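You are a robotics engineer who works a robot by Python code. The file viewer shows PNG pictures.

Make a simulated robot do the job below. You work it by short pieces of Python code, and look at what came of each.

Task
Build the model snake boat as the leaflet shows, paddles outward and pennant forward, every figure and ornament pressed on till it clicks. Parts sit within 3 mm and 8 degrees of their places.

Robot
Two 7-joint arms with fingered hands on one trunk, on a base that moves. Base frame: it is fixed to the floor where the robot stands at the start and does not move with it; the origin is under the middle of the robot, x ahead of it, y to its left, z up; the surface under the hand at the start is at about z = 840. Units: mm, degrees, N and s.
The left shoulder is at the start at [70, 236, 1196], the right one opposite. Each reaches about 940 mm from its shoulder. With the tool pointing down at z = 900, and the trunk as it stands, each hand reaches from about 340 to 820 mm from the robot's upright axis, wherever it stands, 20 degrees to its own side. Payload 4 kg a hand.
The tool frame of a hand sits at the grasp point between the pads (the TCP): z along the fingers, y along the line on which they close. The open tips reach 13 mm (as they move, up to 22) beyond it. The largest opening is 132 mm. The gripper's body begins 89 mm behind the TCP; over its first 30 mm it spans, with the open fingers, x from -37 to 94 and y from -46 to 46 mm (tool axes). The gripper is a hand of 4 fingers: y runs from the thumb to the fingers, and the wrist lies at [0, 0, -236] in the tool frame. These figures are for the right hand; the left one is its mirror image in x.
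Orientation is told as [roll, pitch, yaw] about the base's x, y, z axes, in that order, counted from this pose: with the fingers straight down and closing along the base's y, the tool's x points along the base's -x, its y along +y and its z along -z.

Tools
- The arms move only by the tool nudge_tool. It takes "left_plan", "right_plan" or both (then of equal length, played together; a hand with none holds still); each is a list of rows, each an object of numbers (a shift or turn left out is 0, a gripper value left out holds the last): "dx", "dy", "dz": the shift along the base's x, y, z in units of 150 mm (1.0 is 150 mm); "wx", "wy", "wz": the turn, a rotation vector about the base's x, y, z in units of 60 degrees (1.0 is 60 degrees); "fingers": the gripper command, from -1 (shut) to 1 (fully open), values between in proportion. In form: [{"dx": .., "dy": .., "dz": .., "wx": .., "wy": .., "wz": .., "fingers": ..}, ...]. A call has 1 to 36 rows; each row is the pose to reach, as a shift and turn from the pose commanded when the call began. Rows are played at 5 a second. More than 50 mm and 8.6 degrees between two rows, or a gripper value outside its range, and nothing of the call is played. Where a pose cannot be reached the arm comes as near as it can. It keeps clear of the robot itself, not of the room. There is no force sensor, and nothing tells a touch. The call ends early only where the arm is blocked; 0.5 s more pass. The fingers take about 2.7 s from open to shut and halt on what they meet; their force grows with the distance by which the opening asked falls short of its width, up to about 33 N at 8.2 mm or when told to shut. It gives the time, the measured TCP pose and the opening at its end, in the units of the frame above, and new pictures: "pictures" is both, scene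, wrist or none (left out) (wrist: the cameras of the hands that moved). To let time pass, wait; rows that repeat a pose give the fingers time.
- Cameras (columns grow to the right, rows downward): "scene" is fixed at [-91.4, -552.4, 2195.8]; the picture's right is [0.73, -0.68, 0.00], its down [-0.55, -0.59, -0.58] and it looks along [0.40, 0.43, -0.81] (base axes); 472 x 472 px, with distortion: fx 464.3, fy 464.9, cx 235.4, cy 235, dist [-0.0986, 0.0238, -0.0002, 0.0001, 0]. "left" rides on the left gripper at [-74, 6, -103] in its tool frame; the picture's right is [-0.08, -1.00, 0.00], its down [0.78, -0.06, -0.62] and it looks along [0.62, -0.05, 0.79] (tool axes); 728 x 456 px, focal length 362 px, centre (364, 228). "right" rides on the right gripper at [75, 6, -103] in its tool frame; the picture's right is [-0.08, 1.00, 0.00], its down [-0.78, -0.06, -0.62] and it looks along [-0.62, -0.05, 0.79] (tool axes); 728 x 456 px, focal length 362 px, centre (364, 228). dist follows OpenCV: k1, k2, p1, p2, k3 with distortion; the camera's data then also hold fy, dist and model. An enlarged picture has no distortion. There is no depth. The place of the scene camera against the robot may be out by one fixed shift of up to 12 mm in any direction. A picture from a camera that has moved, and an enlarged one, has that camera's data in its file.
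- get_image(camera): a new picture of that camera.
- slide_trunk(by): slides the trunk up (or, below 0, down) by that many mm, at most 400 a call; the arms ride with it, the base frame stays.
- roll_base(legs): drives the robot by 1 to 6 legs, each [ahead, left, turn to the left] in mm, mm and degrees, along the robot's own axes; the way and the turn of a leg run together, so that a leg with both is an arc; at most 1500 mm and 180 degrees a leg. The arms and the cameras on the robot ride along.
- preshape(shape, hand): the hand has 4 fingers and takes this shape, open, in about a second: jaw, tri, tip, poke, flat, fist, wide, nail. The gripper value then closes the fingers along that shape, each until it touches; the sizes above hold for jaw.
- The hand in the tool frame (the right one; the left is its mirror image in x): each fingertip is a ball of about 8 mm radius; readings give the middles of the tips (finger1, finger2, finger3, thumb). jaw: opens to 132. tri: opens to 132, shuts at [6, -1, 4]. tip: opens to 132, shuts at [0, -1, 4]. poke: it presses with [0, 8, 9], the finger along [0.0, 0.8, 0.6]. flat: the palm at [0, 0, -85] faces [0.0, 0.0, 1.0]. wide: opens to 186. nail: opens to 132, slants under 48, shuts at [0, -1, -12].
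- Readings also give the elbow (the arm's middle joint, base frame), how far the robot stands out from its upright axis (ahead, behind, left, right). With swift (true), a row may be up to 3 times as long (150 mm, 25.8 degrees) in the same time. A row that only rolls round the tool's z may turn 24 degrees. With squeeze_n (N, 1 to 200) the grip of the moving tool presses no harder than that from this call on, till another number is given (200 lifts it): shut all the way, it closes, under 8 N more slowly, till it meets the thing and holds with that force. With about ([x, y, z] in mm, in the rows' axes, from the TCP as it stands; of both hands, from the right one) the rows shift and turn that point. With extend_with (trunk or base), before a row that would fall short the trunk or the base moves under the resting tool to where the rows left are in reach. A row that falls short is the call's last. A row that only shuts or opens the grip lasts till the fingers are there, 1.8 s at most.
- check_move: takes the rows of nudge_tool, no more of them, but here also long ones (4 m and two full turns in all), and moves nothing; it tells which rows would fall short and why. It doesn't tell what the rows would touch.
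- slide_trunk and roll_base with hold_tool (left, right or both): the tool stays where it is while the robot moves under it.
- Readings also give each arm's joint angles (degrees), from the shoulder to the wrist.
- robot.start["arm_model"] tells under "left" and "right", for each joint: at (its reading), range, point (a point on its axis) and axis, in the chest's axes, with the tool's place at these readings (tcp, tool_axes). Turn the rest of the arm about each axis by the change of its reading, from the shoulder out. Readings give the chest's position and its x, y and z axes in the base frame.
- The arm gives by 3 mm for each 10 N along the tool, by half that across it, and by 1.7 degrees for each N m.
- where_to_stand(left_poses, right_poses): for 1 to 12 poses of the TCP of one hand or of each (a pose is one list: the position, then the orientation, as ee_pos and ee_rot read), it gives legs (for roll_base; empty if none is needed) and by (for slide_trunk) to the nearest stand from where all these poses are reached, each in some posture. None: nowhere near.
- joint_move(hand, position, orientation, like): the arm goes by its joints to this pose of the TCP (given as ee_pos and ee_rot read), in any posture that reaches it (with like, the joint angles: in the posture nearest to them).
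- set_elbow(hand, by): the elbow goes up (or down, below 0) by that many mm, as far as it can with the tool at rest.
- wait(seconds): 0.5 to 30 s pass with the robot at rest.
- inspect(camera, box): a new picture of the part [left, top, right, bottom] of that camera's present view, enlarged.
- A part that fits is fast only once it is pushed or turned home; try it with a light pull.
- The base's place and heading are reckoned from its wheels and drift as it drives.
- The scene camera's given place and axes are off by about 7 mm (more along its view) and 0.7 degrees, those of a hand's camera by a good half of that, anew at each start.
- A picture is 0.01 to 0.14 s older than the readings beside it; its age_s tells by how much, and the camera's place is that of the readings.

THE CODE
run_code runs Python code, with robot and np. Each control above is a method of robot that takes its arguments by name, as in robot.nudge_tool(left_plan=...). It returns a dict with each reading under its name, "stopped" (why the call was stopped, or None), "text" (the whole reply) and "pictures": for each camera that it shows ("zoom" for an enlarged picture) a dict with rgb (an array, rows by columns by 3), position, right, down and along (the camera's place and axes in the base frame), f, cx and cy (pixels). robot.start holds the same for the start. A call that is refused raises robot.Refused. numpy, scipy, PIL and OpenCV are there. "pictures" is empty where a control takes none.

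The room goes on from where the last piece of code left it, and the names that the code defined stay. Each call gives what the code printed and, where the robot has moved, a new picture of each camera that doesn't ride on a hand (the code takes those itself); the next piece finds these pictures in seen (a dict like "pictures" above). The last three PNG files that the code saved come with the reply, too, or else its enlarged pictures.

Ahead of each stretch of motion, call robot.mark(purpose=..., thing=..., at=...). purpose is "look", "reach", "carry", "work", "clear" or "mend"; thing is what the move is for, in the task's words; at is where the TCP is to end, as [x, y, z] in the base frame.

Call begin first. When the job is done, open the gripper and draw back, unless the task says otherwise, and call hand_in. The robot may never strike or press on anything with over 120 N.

Request:
begin()

```text
The code runs in /workdir/runs/start0.
time_s: 0.0
left_ee_pos: [417.4, 344.4, 1101.6]
left_ee_rot: [-0.1, 0.0, 0.0]
left_width: 131.7
left_shape: jaw
left_fingertips: [[-22.7, 74.0, 5.1], [-0.8, 74.2, 4.9], [23.1, 73.8, 4.5], [0.5, -75.6, 3.7]]
left_joint angles: [-6.5, 141.7, 17.3, 121.1, -61.3, 44.9, -125.3]
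left_elbow: [129.8, 442.2, 1470.2]
right_ee_pos: [408.3, -48.7, 1159.6]
right_ee_rot: [-0.2, 0.0, 0.0]
right_width: 131.8
right_shape: jaw
right_fingertips: [[22.9, 74.1, 4.6], [0.0, 74.7, 4.3], [-22.7, 74.2, 4.8], [-0.7, -75.4, 3.6]]
right_joint angles: [139.4, 19.9, -98.4, 108.6, -83.7, 46.6, 87.9]
right_elbow: [294.3, -325.7, 1449.8]
trunk travel left (down, up): [-675.0, 265.0]
robot x, y, heading: [0.5, -1.1, 0.0]
stands out: [518.0, 288.0, 527.0, 385.0]
chest position: [4.2, -0.1, 1195.5]
chest axes: [[1.0, 0.0, -0.0027], [0.0, 1.0, -0.001], [0.0027, 0.001, 1.0]]
at 0 s; pictures: scene
```

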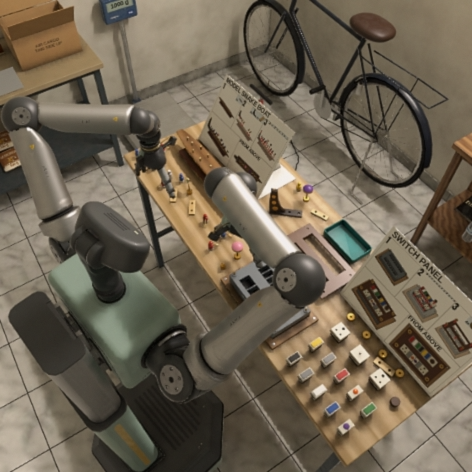

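```python
from PIL import Image
print(robot.start.keys())
print(robot.start['arm_model'])
def save(p,name):
    Image.fromarray(p['rgb']).save(name)
r=robot.inspect(camera='scene',box=[195,65,305,205]); print(r['text']); save(r['pictures']['zoom'],'z1.png')
r=robot.get_image(camera='left'); print(r['text']); PL0=r['pictures']['left']; save(PL0,'l.png')
r=robot.get_image(camera='right'); print(r['text']); PR0=r['pictures']['right']; save(PR0,'r.png')
```

```text
dict_keys(['stopped', 'text', 'time_s', 'left_ee_pos', 'left_ee_rot', 'left_width', 'left_shape', 'left_fingertips', 'left_joint angles', 'left_elbow', 'right_ee_pos', 'right_ee_rot', 'right_width', 'right_shape', 'right_fingertips', 'right_joint angles', 'right_elbow', 'trunk travel left (down, up)', 'robot x, y, heading', 'stands out', 'chest position', 'chest axes', 'pictures', 'arm_model'])
{'left': {'at': [-6.5, 141.72, 17.31, 121.15, -61.3, 44.85, -125.26], 'range': [[-66.0, 170.0], [-23.0, 147.0], [-147.0, 147.0], [2.0, 144.0], [-84.0, 84.0], [-115.0, 115.0], [-172.0, 172.0]], 'point': [[66.8, 161.1, 0.6], [66.8, 234.4, 0.7], [75.9, 298.9, 82.0], [127.4, 442.0, 274.3], [365.3, 309.1, 202.0], [410.7, 341.1, 146.6], [411.0, 341.2, 91.6]], 'axis': [[0.0, -1.0, -0.001], [0.9939, 0.0001, -0.1105], [-0.0868, -0.6188, -0.7808], [0.2304, 0.75, -0.62], [-0.5756, -0.4087, -0.7083], [-0.5775, 0.8164, -0.0017], [-0.0044, -0.001, 1.0]], 'slides': [False, False, False, False, False, False, False], 'tcp': [411.8, 341.4, -89.8], 'tool_axes': [[-1.0, -0.0002, -0.0044], [-0.0002, 1.0, 0.001], [0.0044, 0.001, -1.0]]}, 'right': {'at': [139.36, 19.89, -98.4, 108.62, -83.65, 46.58, 87.9], 'range': [[-66.0, 170.0], [-23.0, 147.0], [-147.0, 147.0], [2.0, 144.0], [-84.0, 84.0], [-115.0, 115.0], [-172.0, 172.0]], 'point': [[66.8, -163.4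, 0.3], [66.8, -236.6, 0.2], [130.5, -272.2, 74.7], [289.3, -325.9, 253.6], [343.6, -49.2, 255.6], [400.8, -51.3, 201.9], [401.1, -51.3, 146.9]], 'axis': [[0.0, -1.0, -0.001], [0.7605, 0.0006, -0.6493], [0.6106, -0.3409, 0.7149], [-0.7201, 0.1368, 0.6803], [0.6839, -0.0261, 0.7292], [0.0371, 0.9993, 0.0009], [0.0042, 0.0008, -1.0]], 'slides': [False, False, False, False, False, False, False], 'tcp': [401.8, -51.1, -34.5], 'tool_axes': [[-1.0, 0.0005, -0.0042], [0.0005, 1.0, 0.0008], [0.0042, 0.0008, -1.0]]}}
3.32 times; it has an f, cx and cy of its own
taken
taken
at 0 s; pictures: z1.png, l.png, r.png
```

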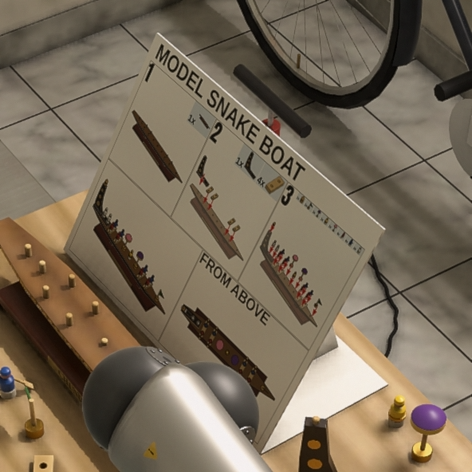

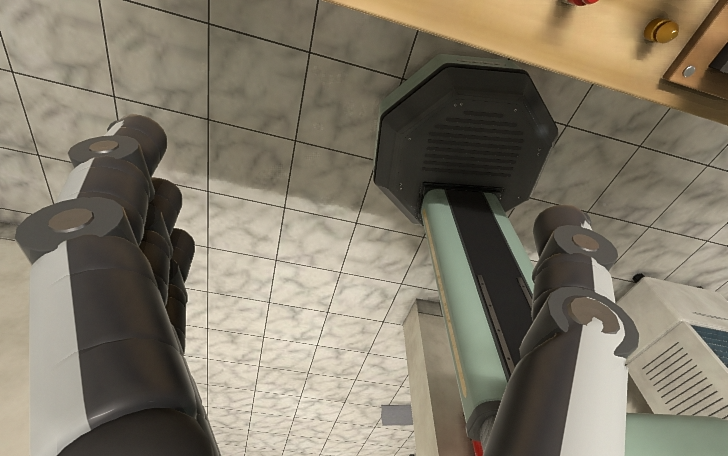

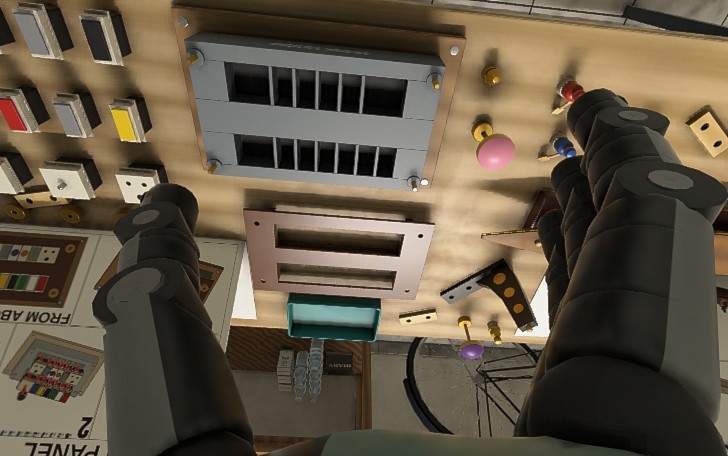

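```python
def zoom(cam,box,name,scale=2):
    r=robot.inspect(camera=cam,box=box); p=r['pictures']['zoom']
    im=Image.fromarray(p['rgb']); im=im.resize((int(im.width*scale),int(im.height*scale)),Image.LANCZOS); im.save(name)
    print(name,r['text'],p['rgb'].shape,{k:v for k,v in p.items() if k!='rgb'})
    return p
Z1=zoom('scene',[200,70,300,140],'z1.png')
Z2=zoom('scene',[198,110,280,192],'z2.png')
Z3=zoom('scene',[130,120,260,270],'z3.png')
print({k:v for k,v in robot.start['pictures']['scene'].items() if k!='rgb'})
print({k:v for k,v in PL0.items() if k!='rgb'})
print({k:v for k,v in PR0.items() if k!='rgb'})
```

```text
z1.png 4.66 times; it has an f, cx and cy of its own (472, 472, 3) {'position': array([ -91.4, -552.4, 2195.8]), 'right': array([ 0.7328, -0.6805,  0.    ]), 'down': array([-0.5519, -0.5944, -0.5849]), 'along': array([ 0.398 ,  0.4286, -0.8111]), 'f': 2161.5, 'cx': 166.9, 'cy': 846.6, 'age_s': 0.087}
z2.png 5.70 times; it has an f, cx and cy of its own (472, 472, 3) {'position': array([ -91.4, -552.4, 2195.8]), 'right': array([ 0.7328, -0.6805,  0.    ]), 'down': array([-0.5519, -0.5944, -0.5849]), 'along': array([ 0.398 ,  0.4286, -0.8111]), 'f': 2646.0, 'cx': 215.3, 'cy': 716.8, 'age_s': 0.087}
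z3.png 3.12 times; it has an f, cx and cy of its own (472, 472, 3) {'position': array([ -91.4, -552.4, 2195.8]), 'right': array([ 0.7328, -0.6805,  0.    ]), 'down': array([-0.5519, -0.5944, -0.5849]), 'along': array([ 0.398 ,  0.4286, -0.8111]), 'f': 1448.2, 'cx': 363.5, 'cy': 362.2, 'age_s': 0.087}
{'position': array([ -91.4, -552.4, 2195.8]), 'right': array([ 0.7328, -0.6805,  0.    ]), 'down': array([-0.5519, -0.5944, -0.5849]), 'along': array([ 0.398 ,  0.4286, -0.8111]), 'f': 464.3, 'cx': 235.4, 'cy': 235.0, 'fy': 464.9, 'dist': array([-0.0986,  0.0238, -0.0002,  0.0001,  0.    ]), 'model': 'radial', 'age_s': 0.087}
{'position': array([ 492.8,  348.4, 1204.3]), 'right': array([ 0.076 , -0.9971,  0.0015]), 'down': array([-0.7845, -0.0589,  0.6173]), 'along': array([-0.6154, -0.0482, -0.7868]), 'f': 361.7, 'cx': 364.0, 'cy': 228.0, 'age_s': 0.103}
{'position': array([ 332.8,  -43.4, 1261.3]), 'right': array([ 0.0781,  0.997 , -0.001 ]), 'down': array([ 0.7853, -0.061 ,  0.6161]), 'along': array([ 0.6142, -0.0489, -0.7877]), 'f': 361.7, 'cx': 364.0, 'cy': 228.0, 'age_s': 0.079}
at 0 s; pictures: z1.png, z2.png, z3.png
```

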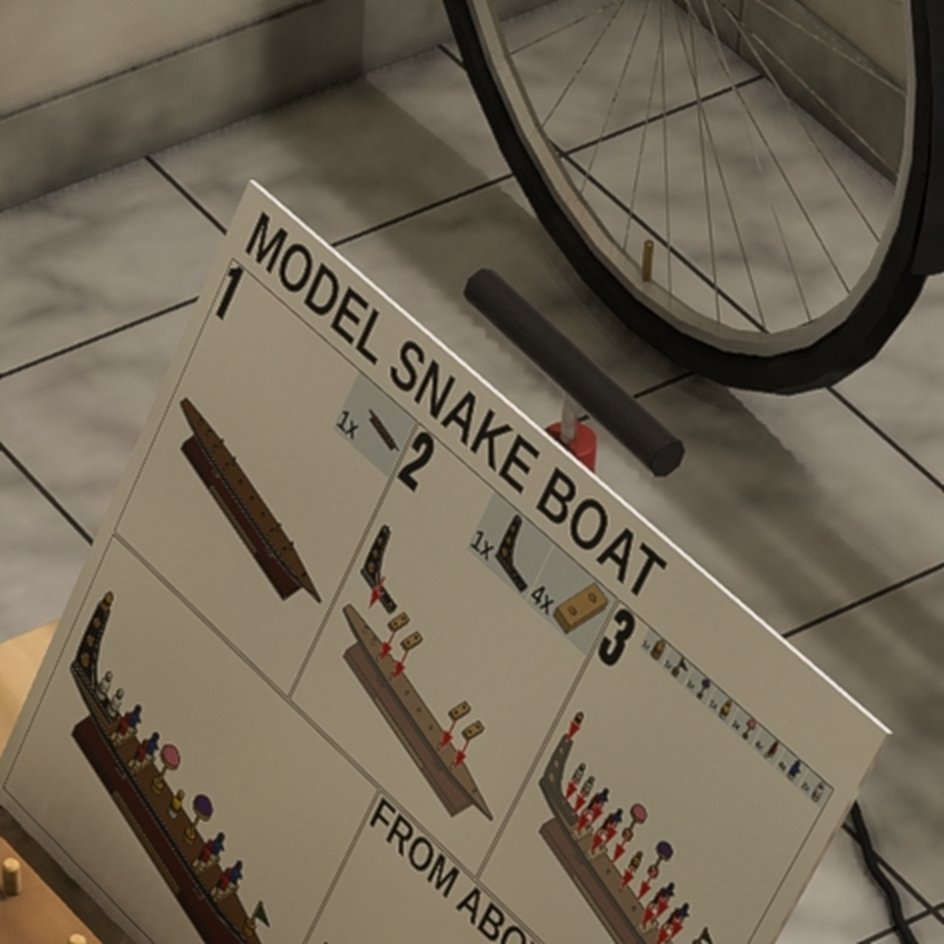

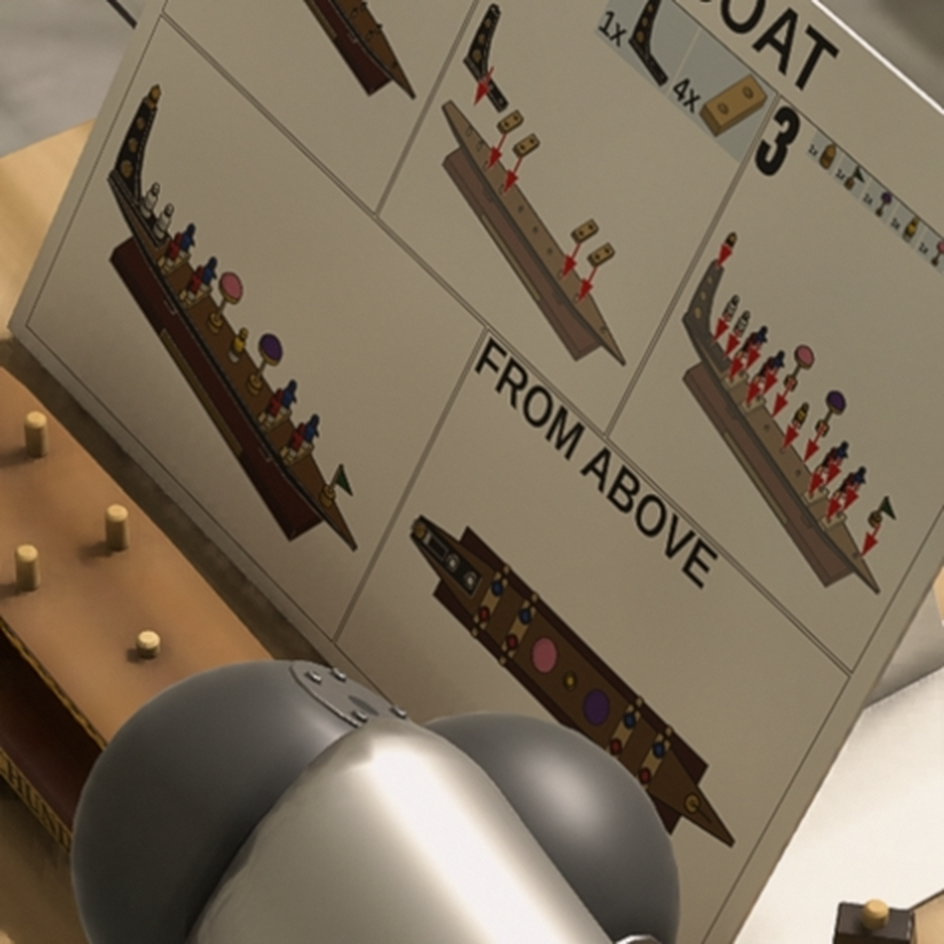

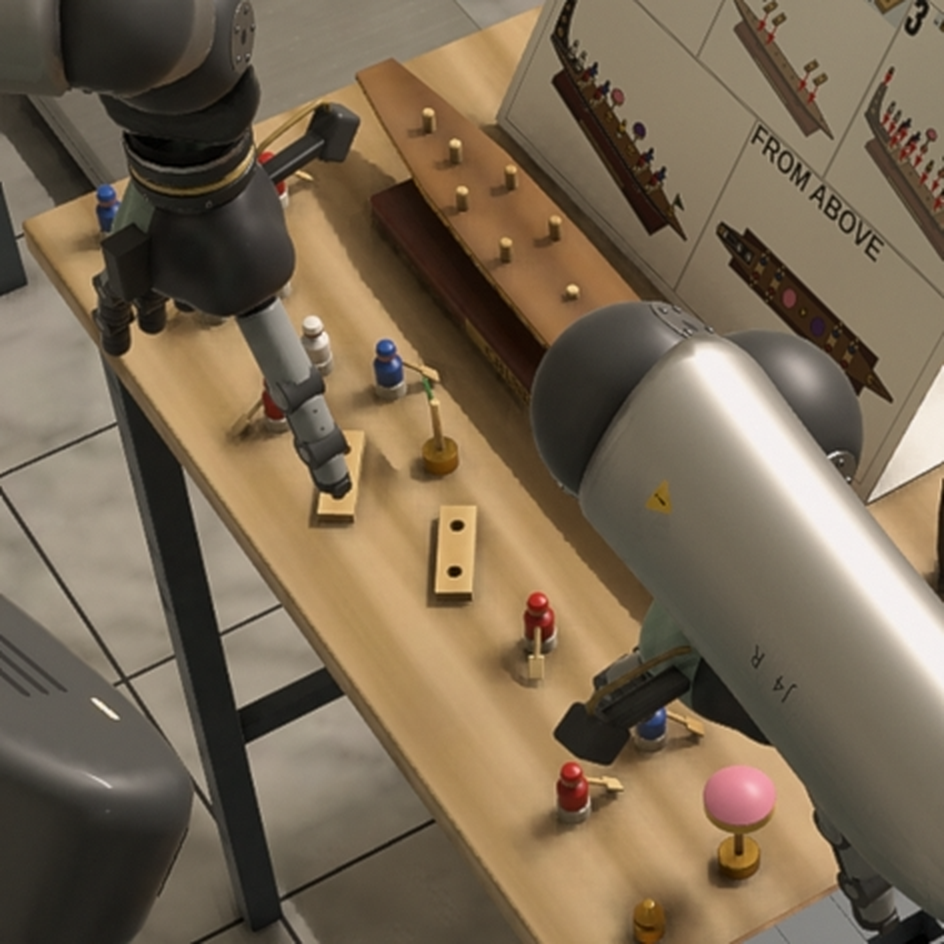

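```python
import cv2
from scipy.spatial.transform import Rotation as Rot
def ray(p,u,v):
    if 'dist' in p:
        K=np.array([[p['f'],0,p['cx']],[0,p.get('fy',p['f']),p['cy']],[0,0,1]])
        x,y=cv2.undistortPoints(np.array([[[u,v]]],float),K,np.array(p['dist'])).ravel()
    else:
        x=(u-p['cx'])/p['f']; y=(v-p['cy'])/p['f']
    d=p['along']+x*p['right']+y*p['down']; return d/np.linalg.norm(d)
def onz(p,u,v,z):
    d=ray(p,u,v); return p['position']+d*(z-p['position'][2])/d[2]
def proj(p,P):
    P=np.asarray(P,float); d=P-p['position']
    x=d@p['right']/(d@p['along']); y=d@p['down']/(d@p['along'])
    if 'dist' in p:
        k1,k2,p1,p2,k3=p['dist']; r2=x*x+y*y; s=1+k1*r2+k2*r2*r2
        x,y=x*s+2*p1*x*y+p2*(r2+2*x*x),y*s+p1*(r2+2*y*y)+2*p2*x*y
    return np.stack([p['cx']+p['f']*x,p['cy']+p.get('fy',p['f'])*y],-1)
def tri(obs):
    A=np.zeros((3,3));b=np.zeros(3)
    for p,u,v in obs:
        d=ray(p,u,v);M=np.eye(3)-np.outer(d,d);A+=M;b+=M@p['position']
    X=np.linalg.solve(A,b)
    return X,[np.linalg.norm(np.cross(X-p['position'],ray(p,u,v))) for p,u,v in obs]
ZL=robot.inspect(camera='scene',box=[195,65,305,205])['pictures']['zoom']
# leaflet corners in ZL px
src=np.float32([[158,33],[385,230],[262,452],[65,249]])
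W,H=1500,1100
Hm=cv2.getPerspectiveTransform(np.float32([[0,0],[W,0],[W,H],[0,H]]),src)
gx,gy=np.meshgrid(np.arange(W),np.arange(H))
pts=cv2.perspectiveTransform(np.stack([gx,gy],-1).reshape(1,-1,2).astype(np.float32),Hm).reshape(H,W,2)
nx=(pts[...,0]-ZL['cx'])/ZL['f']; ny=(pts[...,1]-ZL['cy'])/ZL['f']
acc=np.zeros((H,W,3));wt=np.zeros((H,W))
for bx in [(198,70),(225,70),(225,95),(198,100),(225,125),(198,122)]:
  for k in range(3):
    p=robot.inspect(camera='scene',box=[bx[0],bx[1],bx[0]+76,bx[1]+76])['pictures']['zoom']
    mx=(nx*p['f']+p['cx']).astype(np.float32);my=(ny*p['f']+p['cy']).astype(np.float32)
    im=cv2.remap(p['rgb'],mx,my,cv2.INTER_CUBIC); m=(mx>2)&(mx<469)&(my>2)&(my<469)
    acc+=im*m[...,None];wt+=m
leaf=(acc/np.maximum(wt,1)[...,None])
leaf=np.clip(leaf*1.5,0,255).astype(np.uint8)
Image.fromarray(leaf).save('leaf.png')
```

```text
at 0 s; pictures: leaf.png
```

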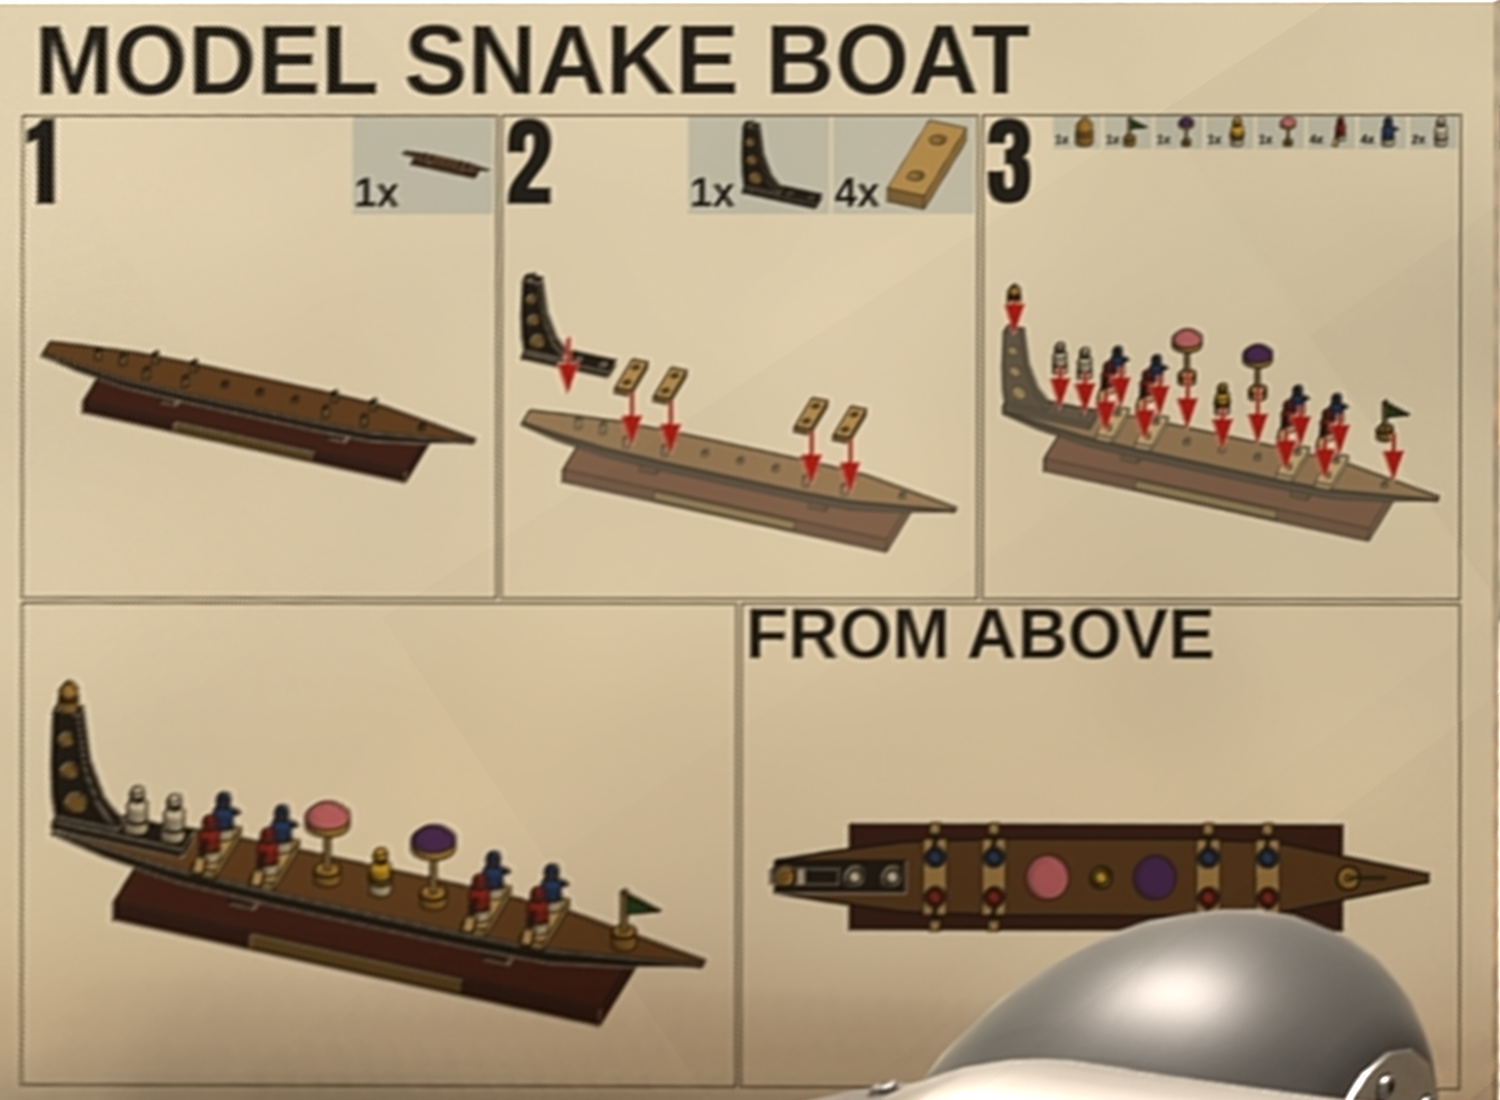

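```python
def ortho(p,xr,yr,z,s):
    # picture: up = +x, left = +y
    xs=np.arange(xr[1],xr[0],-1/s); ys=np.arange(yr[1],yr[0],-1/s)
    Y,X=np.meshgrid(ys,xs); P=np.stack([X,Y,np.full_like(X,z)],-1)
    uv=proj(p,P.reshape(-1,3)).reshape(X.shape+(2,)).astype(np.float32)
    im=cv2.remap(p['rgb'],uv[...,0],uv[...,1],cv2.INTER_CUBIC)
    h,w=p['rgb'].shape[:2]
    m=(uv[...,0]>1)&(uv[...,0]<w-2)&(uv[...,1]>1)&(uv[...,1]<h-2)&(((P-p['position'])@p['along'])>0)
    return im,m
def grid(im,xr,yr,s,step=50):
    im=np.ascontiguousarray(im).copy(); ov=im.copy()
    for x in range(int(np.ceil(xr[0]/step))*step,int(xr[1])+1,step):
        v=int(round((xr[1]-x)*s)); cv2.line(ov,(0,v),(im.shape[1],v),(0,255,255),1)
    for y in range(int(np.ceil(yr[0]/step))*step,int(yr[1])+1,step):
        u=int(round((yr[1]-y)*s)); cv2.line(ov,(u,0),(u,im.shape[0]),(0,255,255),1)
    im=cv2.addWeighted(im,0.7,ov,0.3,0)
    for x in range(int(np.ceil(xr[0]/step))*step,int(xr[1])+1,step):
        v=int(round((xr[1]-x)*s)); cv2.putText(im,str(x),(2,v-2),0,0.45,(255,255,0),1)
    for y in range(int(np.ceil(yr[0]/step))*step,int(yr[1])+1,step):
        u=int(round((yr[1]-y)*s)); cv2.putText(im,str(y),(u+2,12),0,0.45,(255,255,0),1)
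    return im
def scene_map(xr,yr,z,s,name,step=50):
    S=robot.get_image(camera='scene')['pictures']['scene']
    c=proj(S,[[x,y,z] for x in xr for y in yr]); u0,v0=c.min(0);u1,v1=c.max(0)
    acc=None
    for u in np.arange(max(u0,0),u1,70):
        for v in np.arange(max(v0,0),v1,70):
            uu=min(u,472-78);vv=min(v,472-78)
            p=robot.inspect(camera='scene',box=[int(uu),int(vv),int(uu)+78,int(vv)+78])['pictures']['zoom']
            im,m=ortho(p,xr,yr,z,s)
            if acc is None: acc=np.zeros(im.shape);wt=np.zeros(m.shape)
            acc+=im*m[...,None];wt+=m
    im=(acc/np.maximum(wt,1)[...,None]).astype(np.uint8)
    Image.fromarray(grid(im,xr,yr,s,step)).save(name); return im
M0=scene_map((300,950),(-250,650),840,1.7,'map.png')
im,m=ortho(PR0,(300,950),(-250,650),840,1.7); Image.fromarray(grid(im,(300,950),(-250,650),1.7)).save('map2.png')
```

```text
at 0 s; pictures: map.png, map2.png
```

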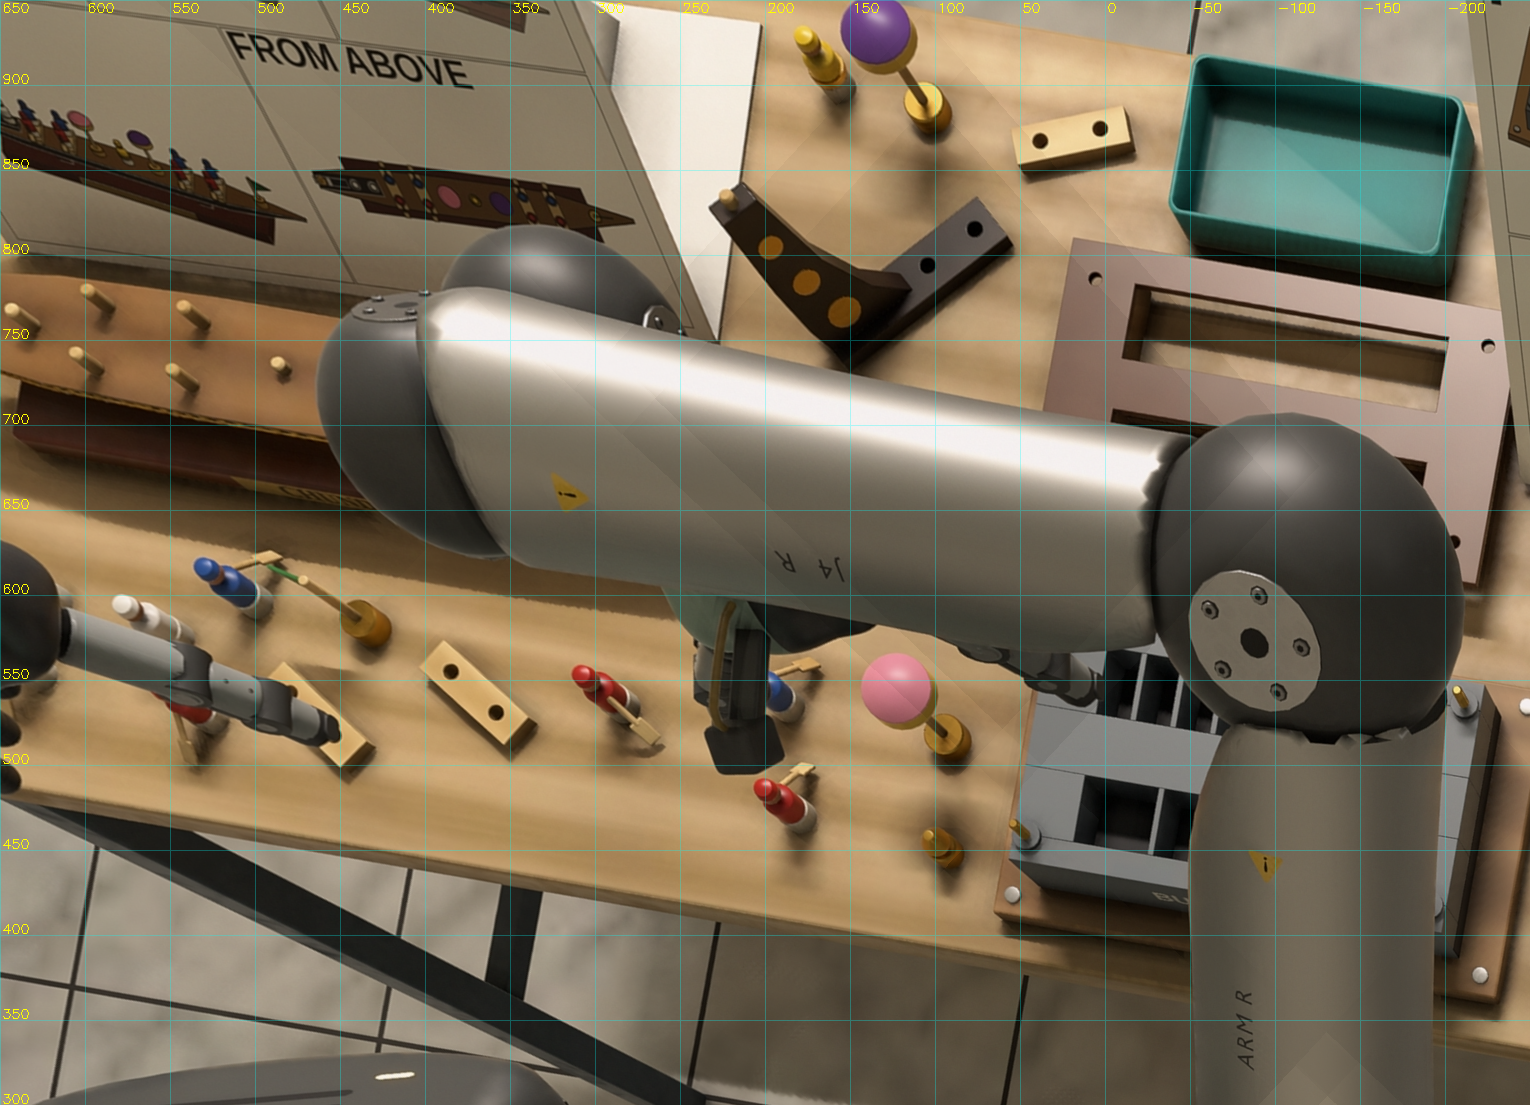

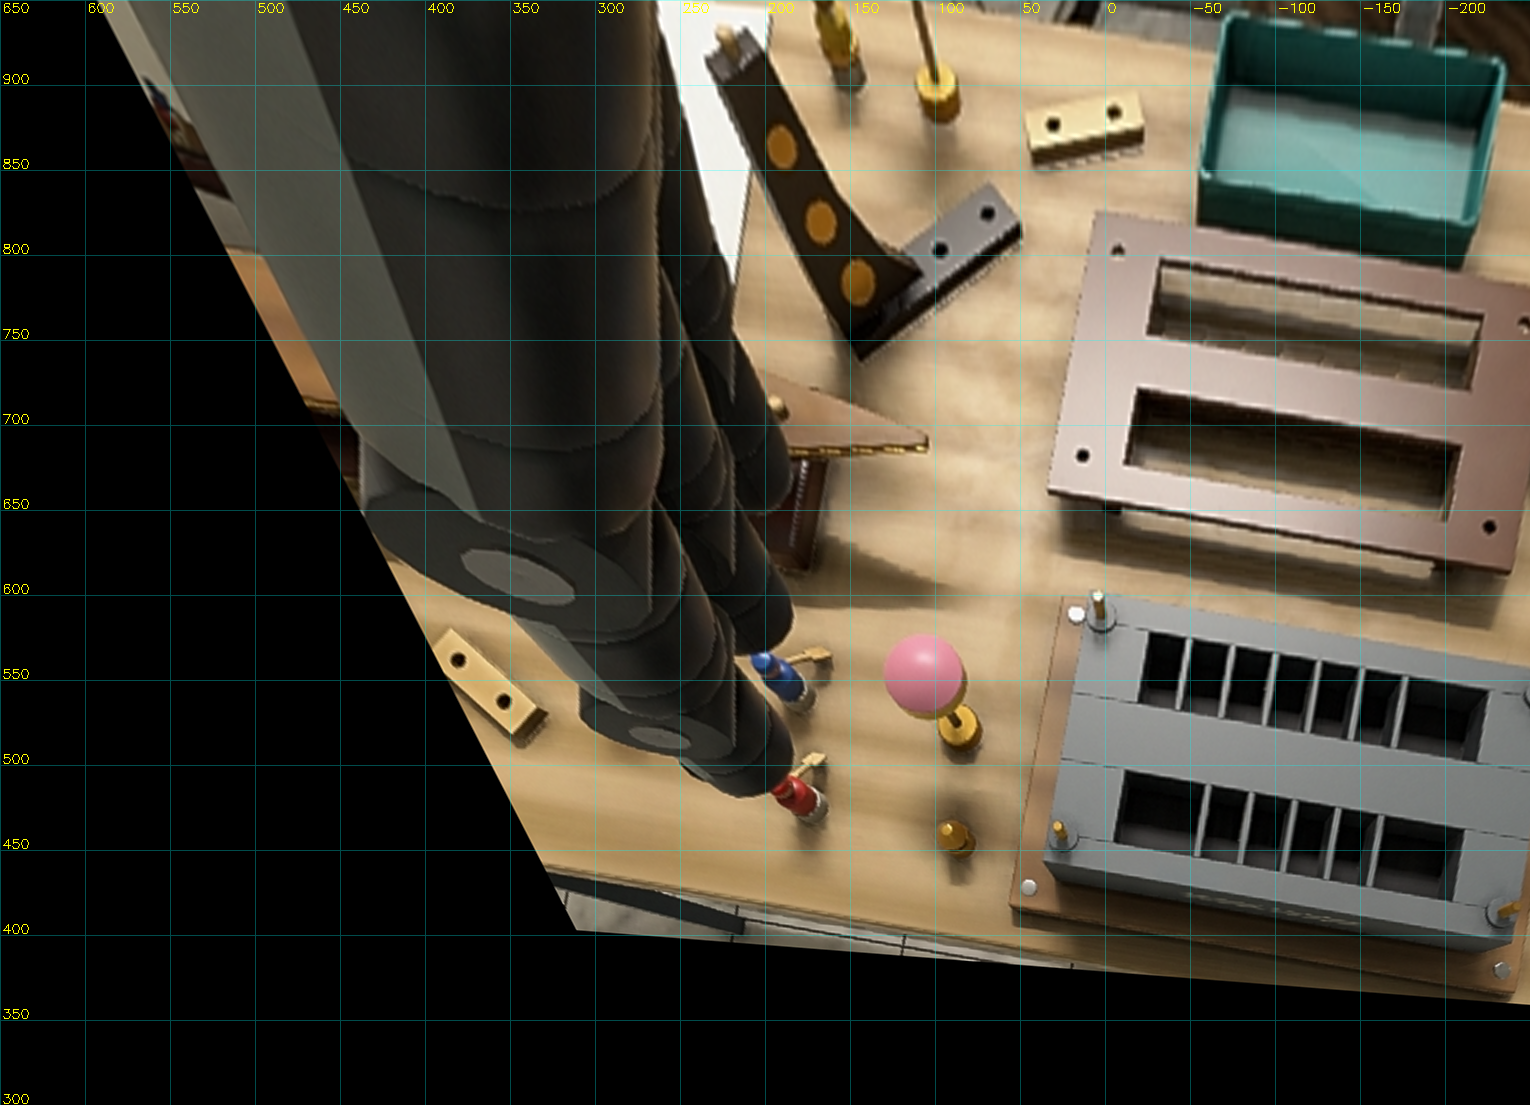

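```python
M1=scene_map((400,1000),(300,900),840,2,'map.png')
Zs=zoom('right',[420,240,560,370],'z1.png',1.5)
Zs2=zoom('right',[450,50,610,190],'z2.png',1.5)
```

```text
z1.png 3.51 times; it has an f, cx and cy of its own (456, 728, 3) {'position': array([ 332.8,  -43.4, 1261.3]), 'right': array([ 0.0781,  0.997 , -0.001 ]), 'down': array([ 0.7853, -0.061 ,  0.6161]), 'along': array([ 0.6142, -0.0489, -0.7877]), 'f': 1268.6, 'cx': -78.0, 'cy': -42.1, 'age_s': 0.079}
z2.png 3.26 times; it has an f, cx and cy of its own (456, 728, 3) {'position': array([ 332.8,  -43.4, 1261.3]), 'right': array([ 0.0781,  0.997 , -0.001 ]), 'down': array([ 0.7853, -0.061 ,  0.6161]), 'along': array([ 0.6142, -0.0489, -0.7877]), 'f': 1178.0, 'cx': -176.7, 'cy': 579.8, 'age_s': 0.079}
at 0 s; pictures: map.png, z1.png, z2.png
```

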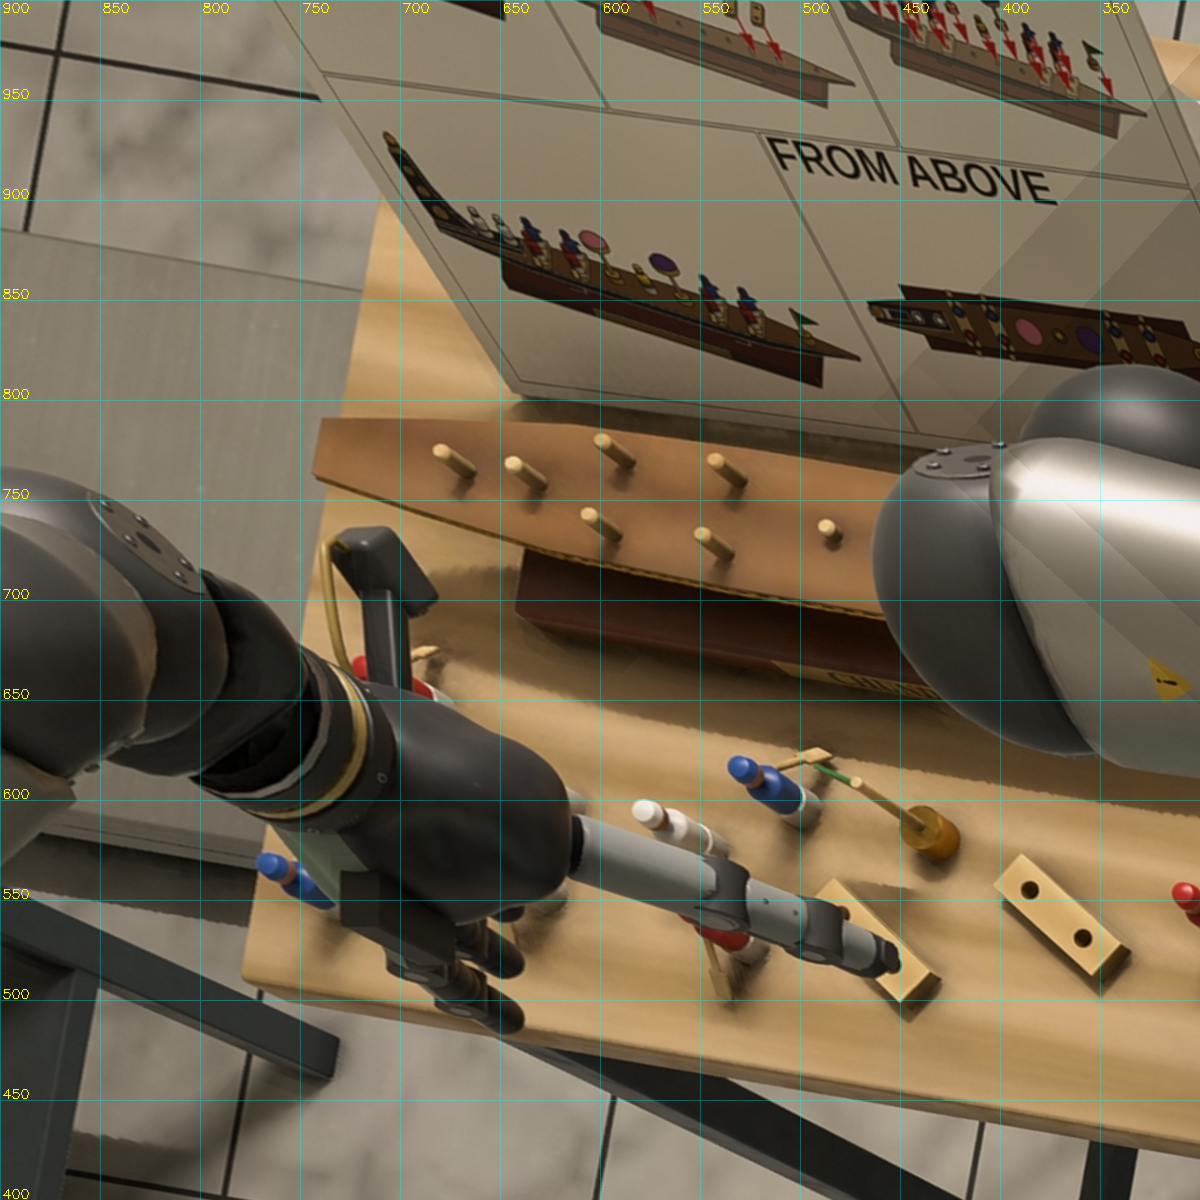

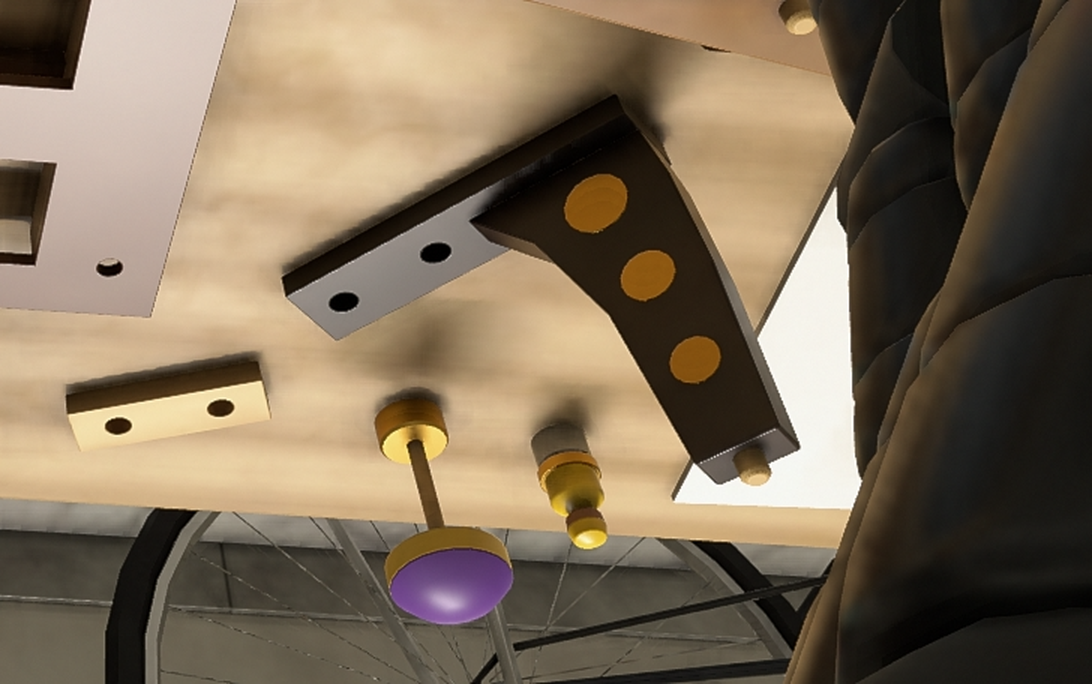

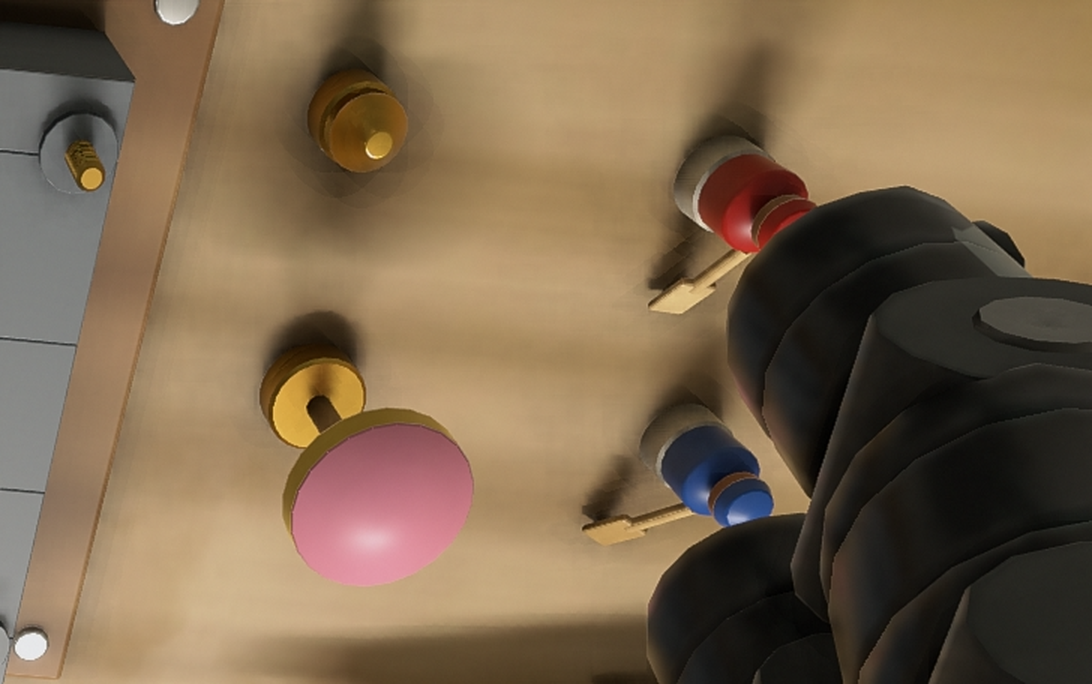

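```python
th=np.radians(-9); A=np.array([np.cos(th),np.sin(th),0]); L=np.array([-np.sin(th),np.cos(th),0]); UP=np.array([0,0,1.])
def al(a,l,z): return a*A+l*L+z*UP
def ps(a,l,z,yaw): return [float(v) for v in al(a,l,z)]+[0,0,float(yaw)]
Rp=[ps(730,252,930,132),ps(627,790,1000,81),ps(857,150,850,0),ps(860,293,870,-9),ps(432,162,855,-9),ps(627,810,1080,81),ps(437,249,870,130),ps(484,365,870,60),ps(640,300,930,-9),ps(627,740,930,81),ps(476,450,850,40)]
Lp=[ps(449,539,850,140),ps(507,519,870,171),ps(438,606,870,171),ps(418,815,870,171),ps(627,700,930,171),ps(627,300,930,171)]
r=robot.where_to_stand(left_poses=Lp,right_poses=Rp); print(r['text'])
r=robot.where_to_stand(right_poses=Rp); print(r['text'])
r=robot.where_to_stand(left_poses=Lp); print(r['text'])
AM=robot.start['arm_model']
def fk(hand,q):
    m=AM[hand]; T=np.eye(4); pts=[]
    for i in range(7):
        R=Rot.from_rotvec(np.array(m['axis'][i])/np.linalg.norm(m['axis'][i])*np.radians(q[i]-m['at'][i])).as_matrix(); p=np.array(m['point'][i])
        pts.append(T[:3,:3]@p+T[:3,3])
        M=np.eye(4);M[:3,:3]=R;M[:3,3]=p-R@p; T=T@M
    return T[:3,:3]@np.array(m['tcp'])+T[:3,3], T[:3,:3]@np.array(m['tool_axes']).T, np.array(pts)
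for h in ['left','right']:
    p=np.array(AM[h]['point']); print(np.linalg.norm(p[3]-p[1]),np.linalg.norm(p[5]-p[3]))
```

```text
legs: None
by: None
legs: [[375.0, 450.0, 0.0], [0.0, 0.0, 15.0]]
by: 200.0
legs: [[150.0, 150.0, 0.0]]
by: 0.0
348.7507419346947 326.7215787180271
348.8442345804213 300.84929782201584
at 0 s; pictures: scene
```

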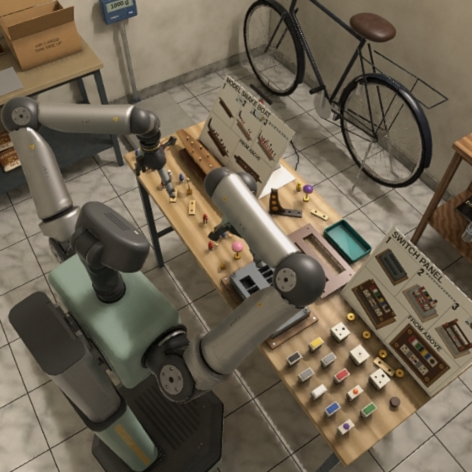

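```python
from scipy.optimize import least_squares
R0=np.diag([-1.,1,-1])
def Rtool(rot): return Rot.from_euler('xyz',rot,degrees=True).as_matrix()@R0
def ik(hand,P,R=None,q0=None,margin=3):
    rg=np.array(AM[hand]['range']); lo=rg[:,0]+margin;hi=rg[:,1]-margin
    if q0 is None: q0=np.array(AM[hand]['at'])
    q0=np.clip(q0,lo+.1,hi-.1)
    def f(q):
        p,Rm,_=fk(hand,q)
        e=(Rm[:,2]-np.array([0,0,-1.]))*300 if R is None else Rot.from_matrix(Rm@R.T).as_rotvec()*300
        return np.r_[p-P,e,(q-q0)*0.002]
    s=least_squares(f,q0,bounds=(lo,hi),max_nfev=60)
    return s.x,np.linalg.norm(s.fun[:6])
import time
t=time.time()
qs=[np.array(AM['right']['at']),np.array([-6.5,141.7,17.3,121,-61,45,0]),np.array([60,60,-30,60,-30,60,0]),np.array([40,20,0,70,0,-60,0])]
for z in [-330,-200]:
    print('z',z)
    for x in [750,700,650,550,450,350,300]:
        row=''
        for y in [-400,-200,0,150,300]:
            best=None
            for q0 in qs:
                q,e=ik('right',np.array([x,y,z]),None,q0)
                if best is None or e<best[1]: best=(q,e)
                if e<0.5:break
            row+='%6.0f'%best[1]
        print(x,row)
print(time.time()-t)
```

```text
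z -330
750      0     0    16    89   176
700      0     0     0    70   153
650      0     0     0    49   132
550      0     0     0     6    98
450      0     0     0     0    78
350      0     0     0     0    75
300      0    27     0     0    80
z -200
750      0     0    12    95   174
700      0     0     7    71   152
650      0     0     0    49   132
550      0     0     0     9    98
450      0     0     0     0    76
350      0     0     0     0    69
300      1    39     0     0    71
24.703145503997803
at 0 s; pictures: none, as the robot has not moved
```

```python
robot.mark(purpose='reach',thing='figures (fingertip pinch)',at=[417,344,1102])
r=robot.preshape(shape='tip',hand='left'); print(r['text'])
p=robot.get_image(camera='left')['pictures']['left']; save(p,'l.png')
zoom('scene',[120,125,200,205],'z1.png')
```

```text
time_s: 0.9
left_ee_pos: [417.3, 343.9, 1101.6]
left_ee_rot: [-0.2, 0.1, 0.0]
left_width: 131.8
left_shape: tip
left_fingertips: [[-23.2, 98.7, -8.6], [-0.8, 74.2, 4.9], [23.1, 98.7, -9.0], [0.5, -76.1, 2.4]]
left_joint angles: [-6.5, 141.7, 17.4, 121.1, -61.3, 44.9, -125.2]
left_elbow: [129.8, 442.2, 1470.2]
right_ee_pos: [408.2, -49.1, 1160.0]
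right_ee_rot: [-0.2, 0.0, 0.0]
right_width: 131.8
right_shape: jaw
right_fingertips: [[22.9, 74.1, 4.6], [0.0, 74.7, 4.3], [-22.7, 74.2, 4.8], [-0.7, -75.4, 3.6]]
right_joint angles: [139.4, 19.9, -98.4, 108.5, -83.8, 46.7, 87.8]
right_elbow: [294.3, -325.7, 1449.8]
trunk travel left (down, up): [-675.0, 265.0]
robot x, y, heading: [0.5, -1.1, 0.0]
stands out: [518.0, 288.0, 527.0, 385.0]
chest position: [4.2, -0.1, 1195.5]
chest axes: [[1.0, 0.0, -0.0027], [0.0, 1.0, -0.0009], [0.0027, 0.0009, 1.0]]
z1.png 5.81 times; it has an f, cx and cy of its own (472, 472, 3) {'position': array([ -91.4, -552.4, 2195.8]), 'right': array([ 0.7328, -0.6805,  0.    ]), 'down': array([-0.5519, -0.5944, -0.5849]), 'along': array([ 0.398 ,  0.4286, -0.8111]), 'f': 2695.7, 'cx': 677.6, 'cy': 645.6, 'age_s': 0.092}
at 1 s; pictures: scene, l.png, z1.png
```

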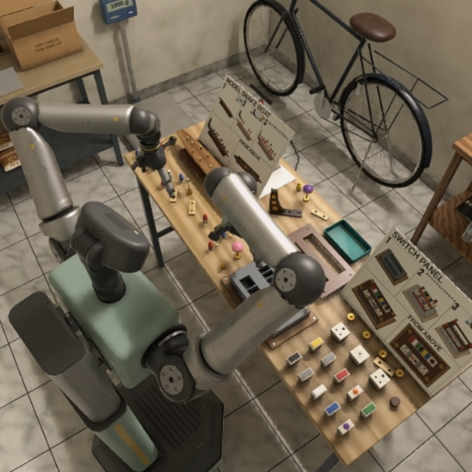

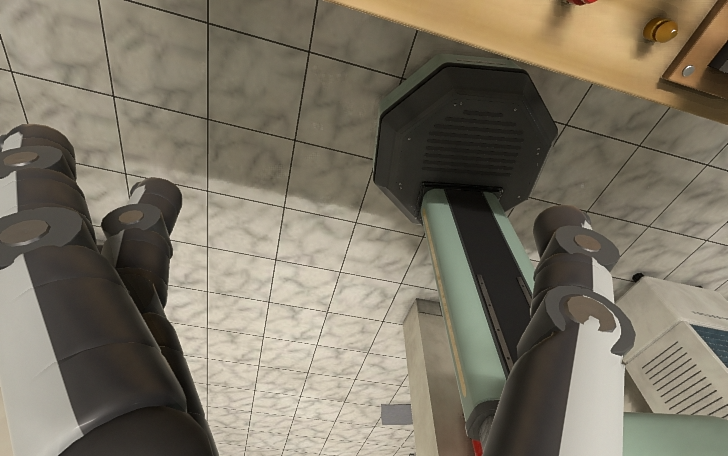

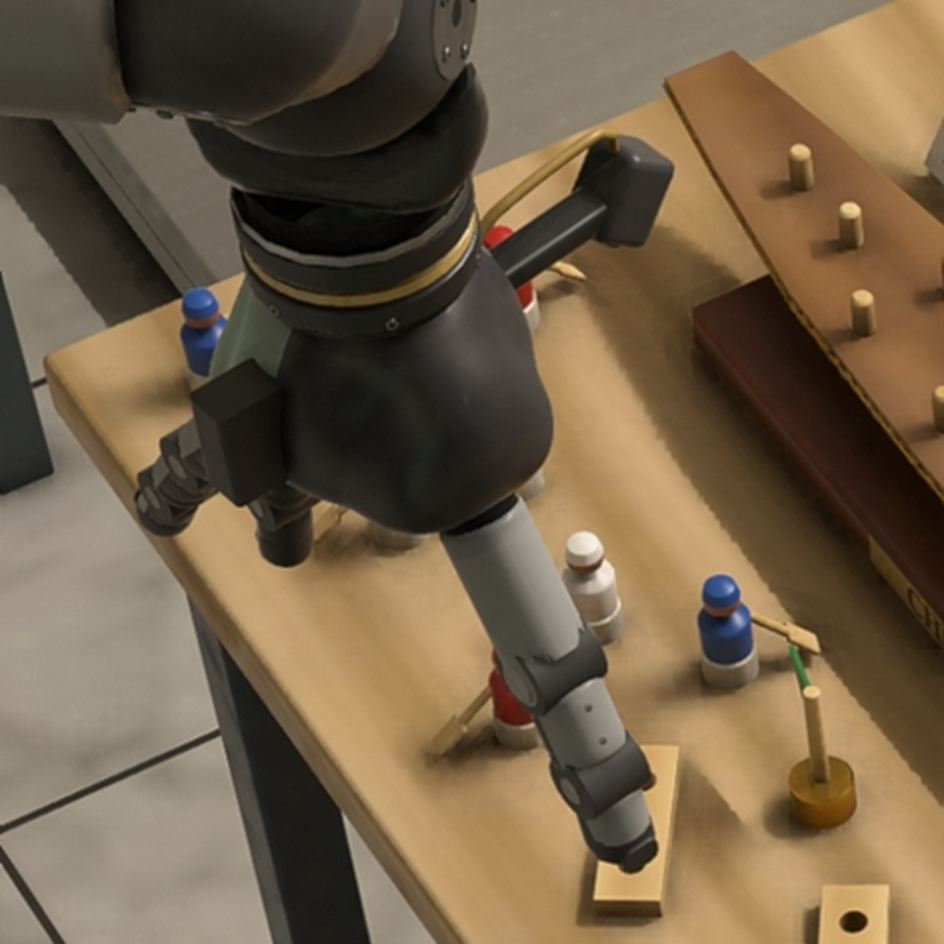

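```python
ST=dict(r)  # latest readings
def cur(hand): return np.array(ST[hand+'_ee_pos']),Rtool(ST[hand+'_ee_rot'])
def Ryaw(y): return Rtool([0,0,y])
def row(P0,Ra,P,Rb,f=None):
    d=(np.asarray(P)-P0)/150; w=Rot.from_matrix(Rb@Ra.T).as_rotvec()/np.radians(60)
    o=dict(dx=float(d[0]),dy=float(d[1]),dz=float(d[2]),wx=float(w[0]),wy=float(w[1]),wz=float(w[2]))
    if f is not None:o['fingers']=float(f)
    return o
def test(hand,stand,poses,dz=0):
    a0,l0,h=stand; B=al(a0,l0,0); Rh=Rot.from_euler('z',-(h),degrees=True).as_matrix()
    P0,Ra=cur(hand); rows=[]
    for (a,l,z,yaw) in poses:
        P=Rh@(al(a,l,z-dz)-B); rows.append(row(P0,Ra,P,Ryaw(yaw-h)))
    try:
        rr=robot.check_move(**{hand+'_plan':rows}); return rr['text']
    except robot.Refused as e: return 'REF '+str(e)
print(test('right',(170,480,-9),[(857,150,950,0),(857,150,850,0),(857,150,1000,0),(627,365,1000,-9),(627,365,900,-9),(627,365,1000,-9),(740,230,1000,132),(740,230,850,132)]))
print(test('right',(170,480,-9),[(860,293,1000,-9),(860,293,860,-9),(860,293,1000,-9),(627,512,1000,81),(627,512,900,81),(627,560,1000,-9),(627,560,940,-9)]))
print(test('right',(100,700,-9),[(627,720,1000,81),(627,720,890,81),(627,810,1080,81),(432,162,1000,0),(432,162,850,0),(437,249,860,130),(484,365,860,60),(476,450,850,40),(449,539,850,40),(438,606,860,-9),(627,662,920,-9),(627,290,920,-9)]))
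```

```text
every row is in reach
right fingertips at the last pose, as now bent (base frame): [[540.0, -323.0, 845.0], [522.0, -308.0, 845.0], [504.0, -294.0, 845.0], [616.0, -193.0, 845.0]]
every row is in reach
right fingertips at the last pose, as now bent (base frame): [[433.0, 153.0, 935.0], [456.0, 153.0, 935.0], [479.0, 153.0, 935.0], [455.0, 4.0, 935.0]]
right hand would fall short: row 4, 5, 6, 7 (row 4: joint 3, 5 at its end (1 is at the shoulder); short by 176.0 mm and 21.0 degrees; another posture of the arm reaches the last pose; with extend_with the robot looks for a place from which the rows are in reach)
right fingertips at the last pose, as now bent (base frame): [[503.0, -337.0, 915.0], [526.0, -337.0, 915.0], [549.0, -337.0, 915.0], [525.0, -486.0, 915.0]]
at 1 s; pictures: scene
```

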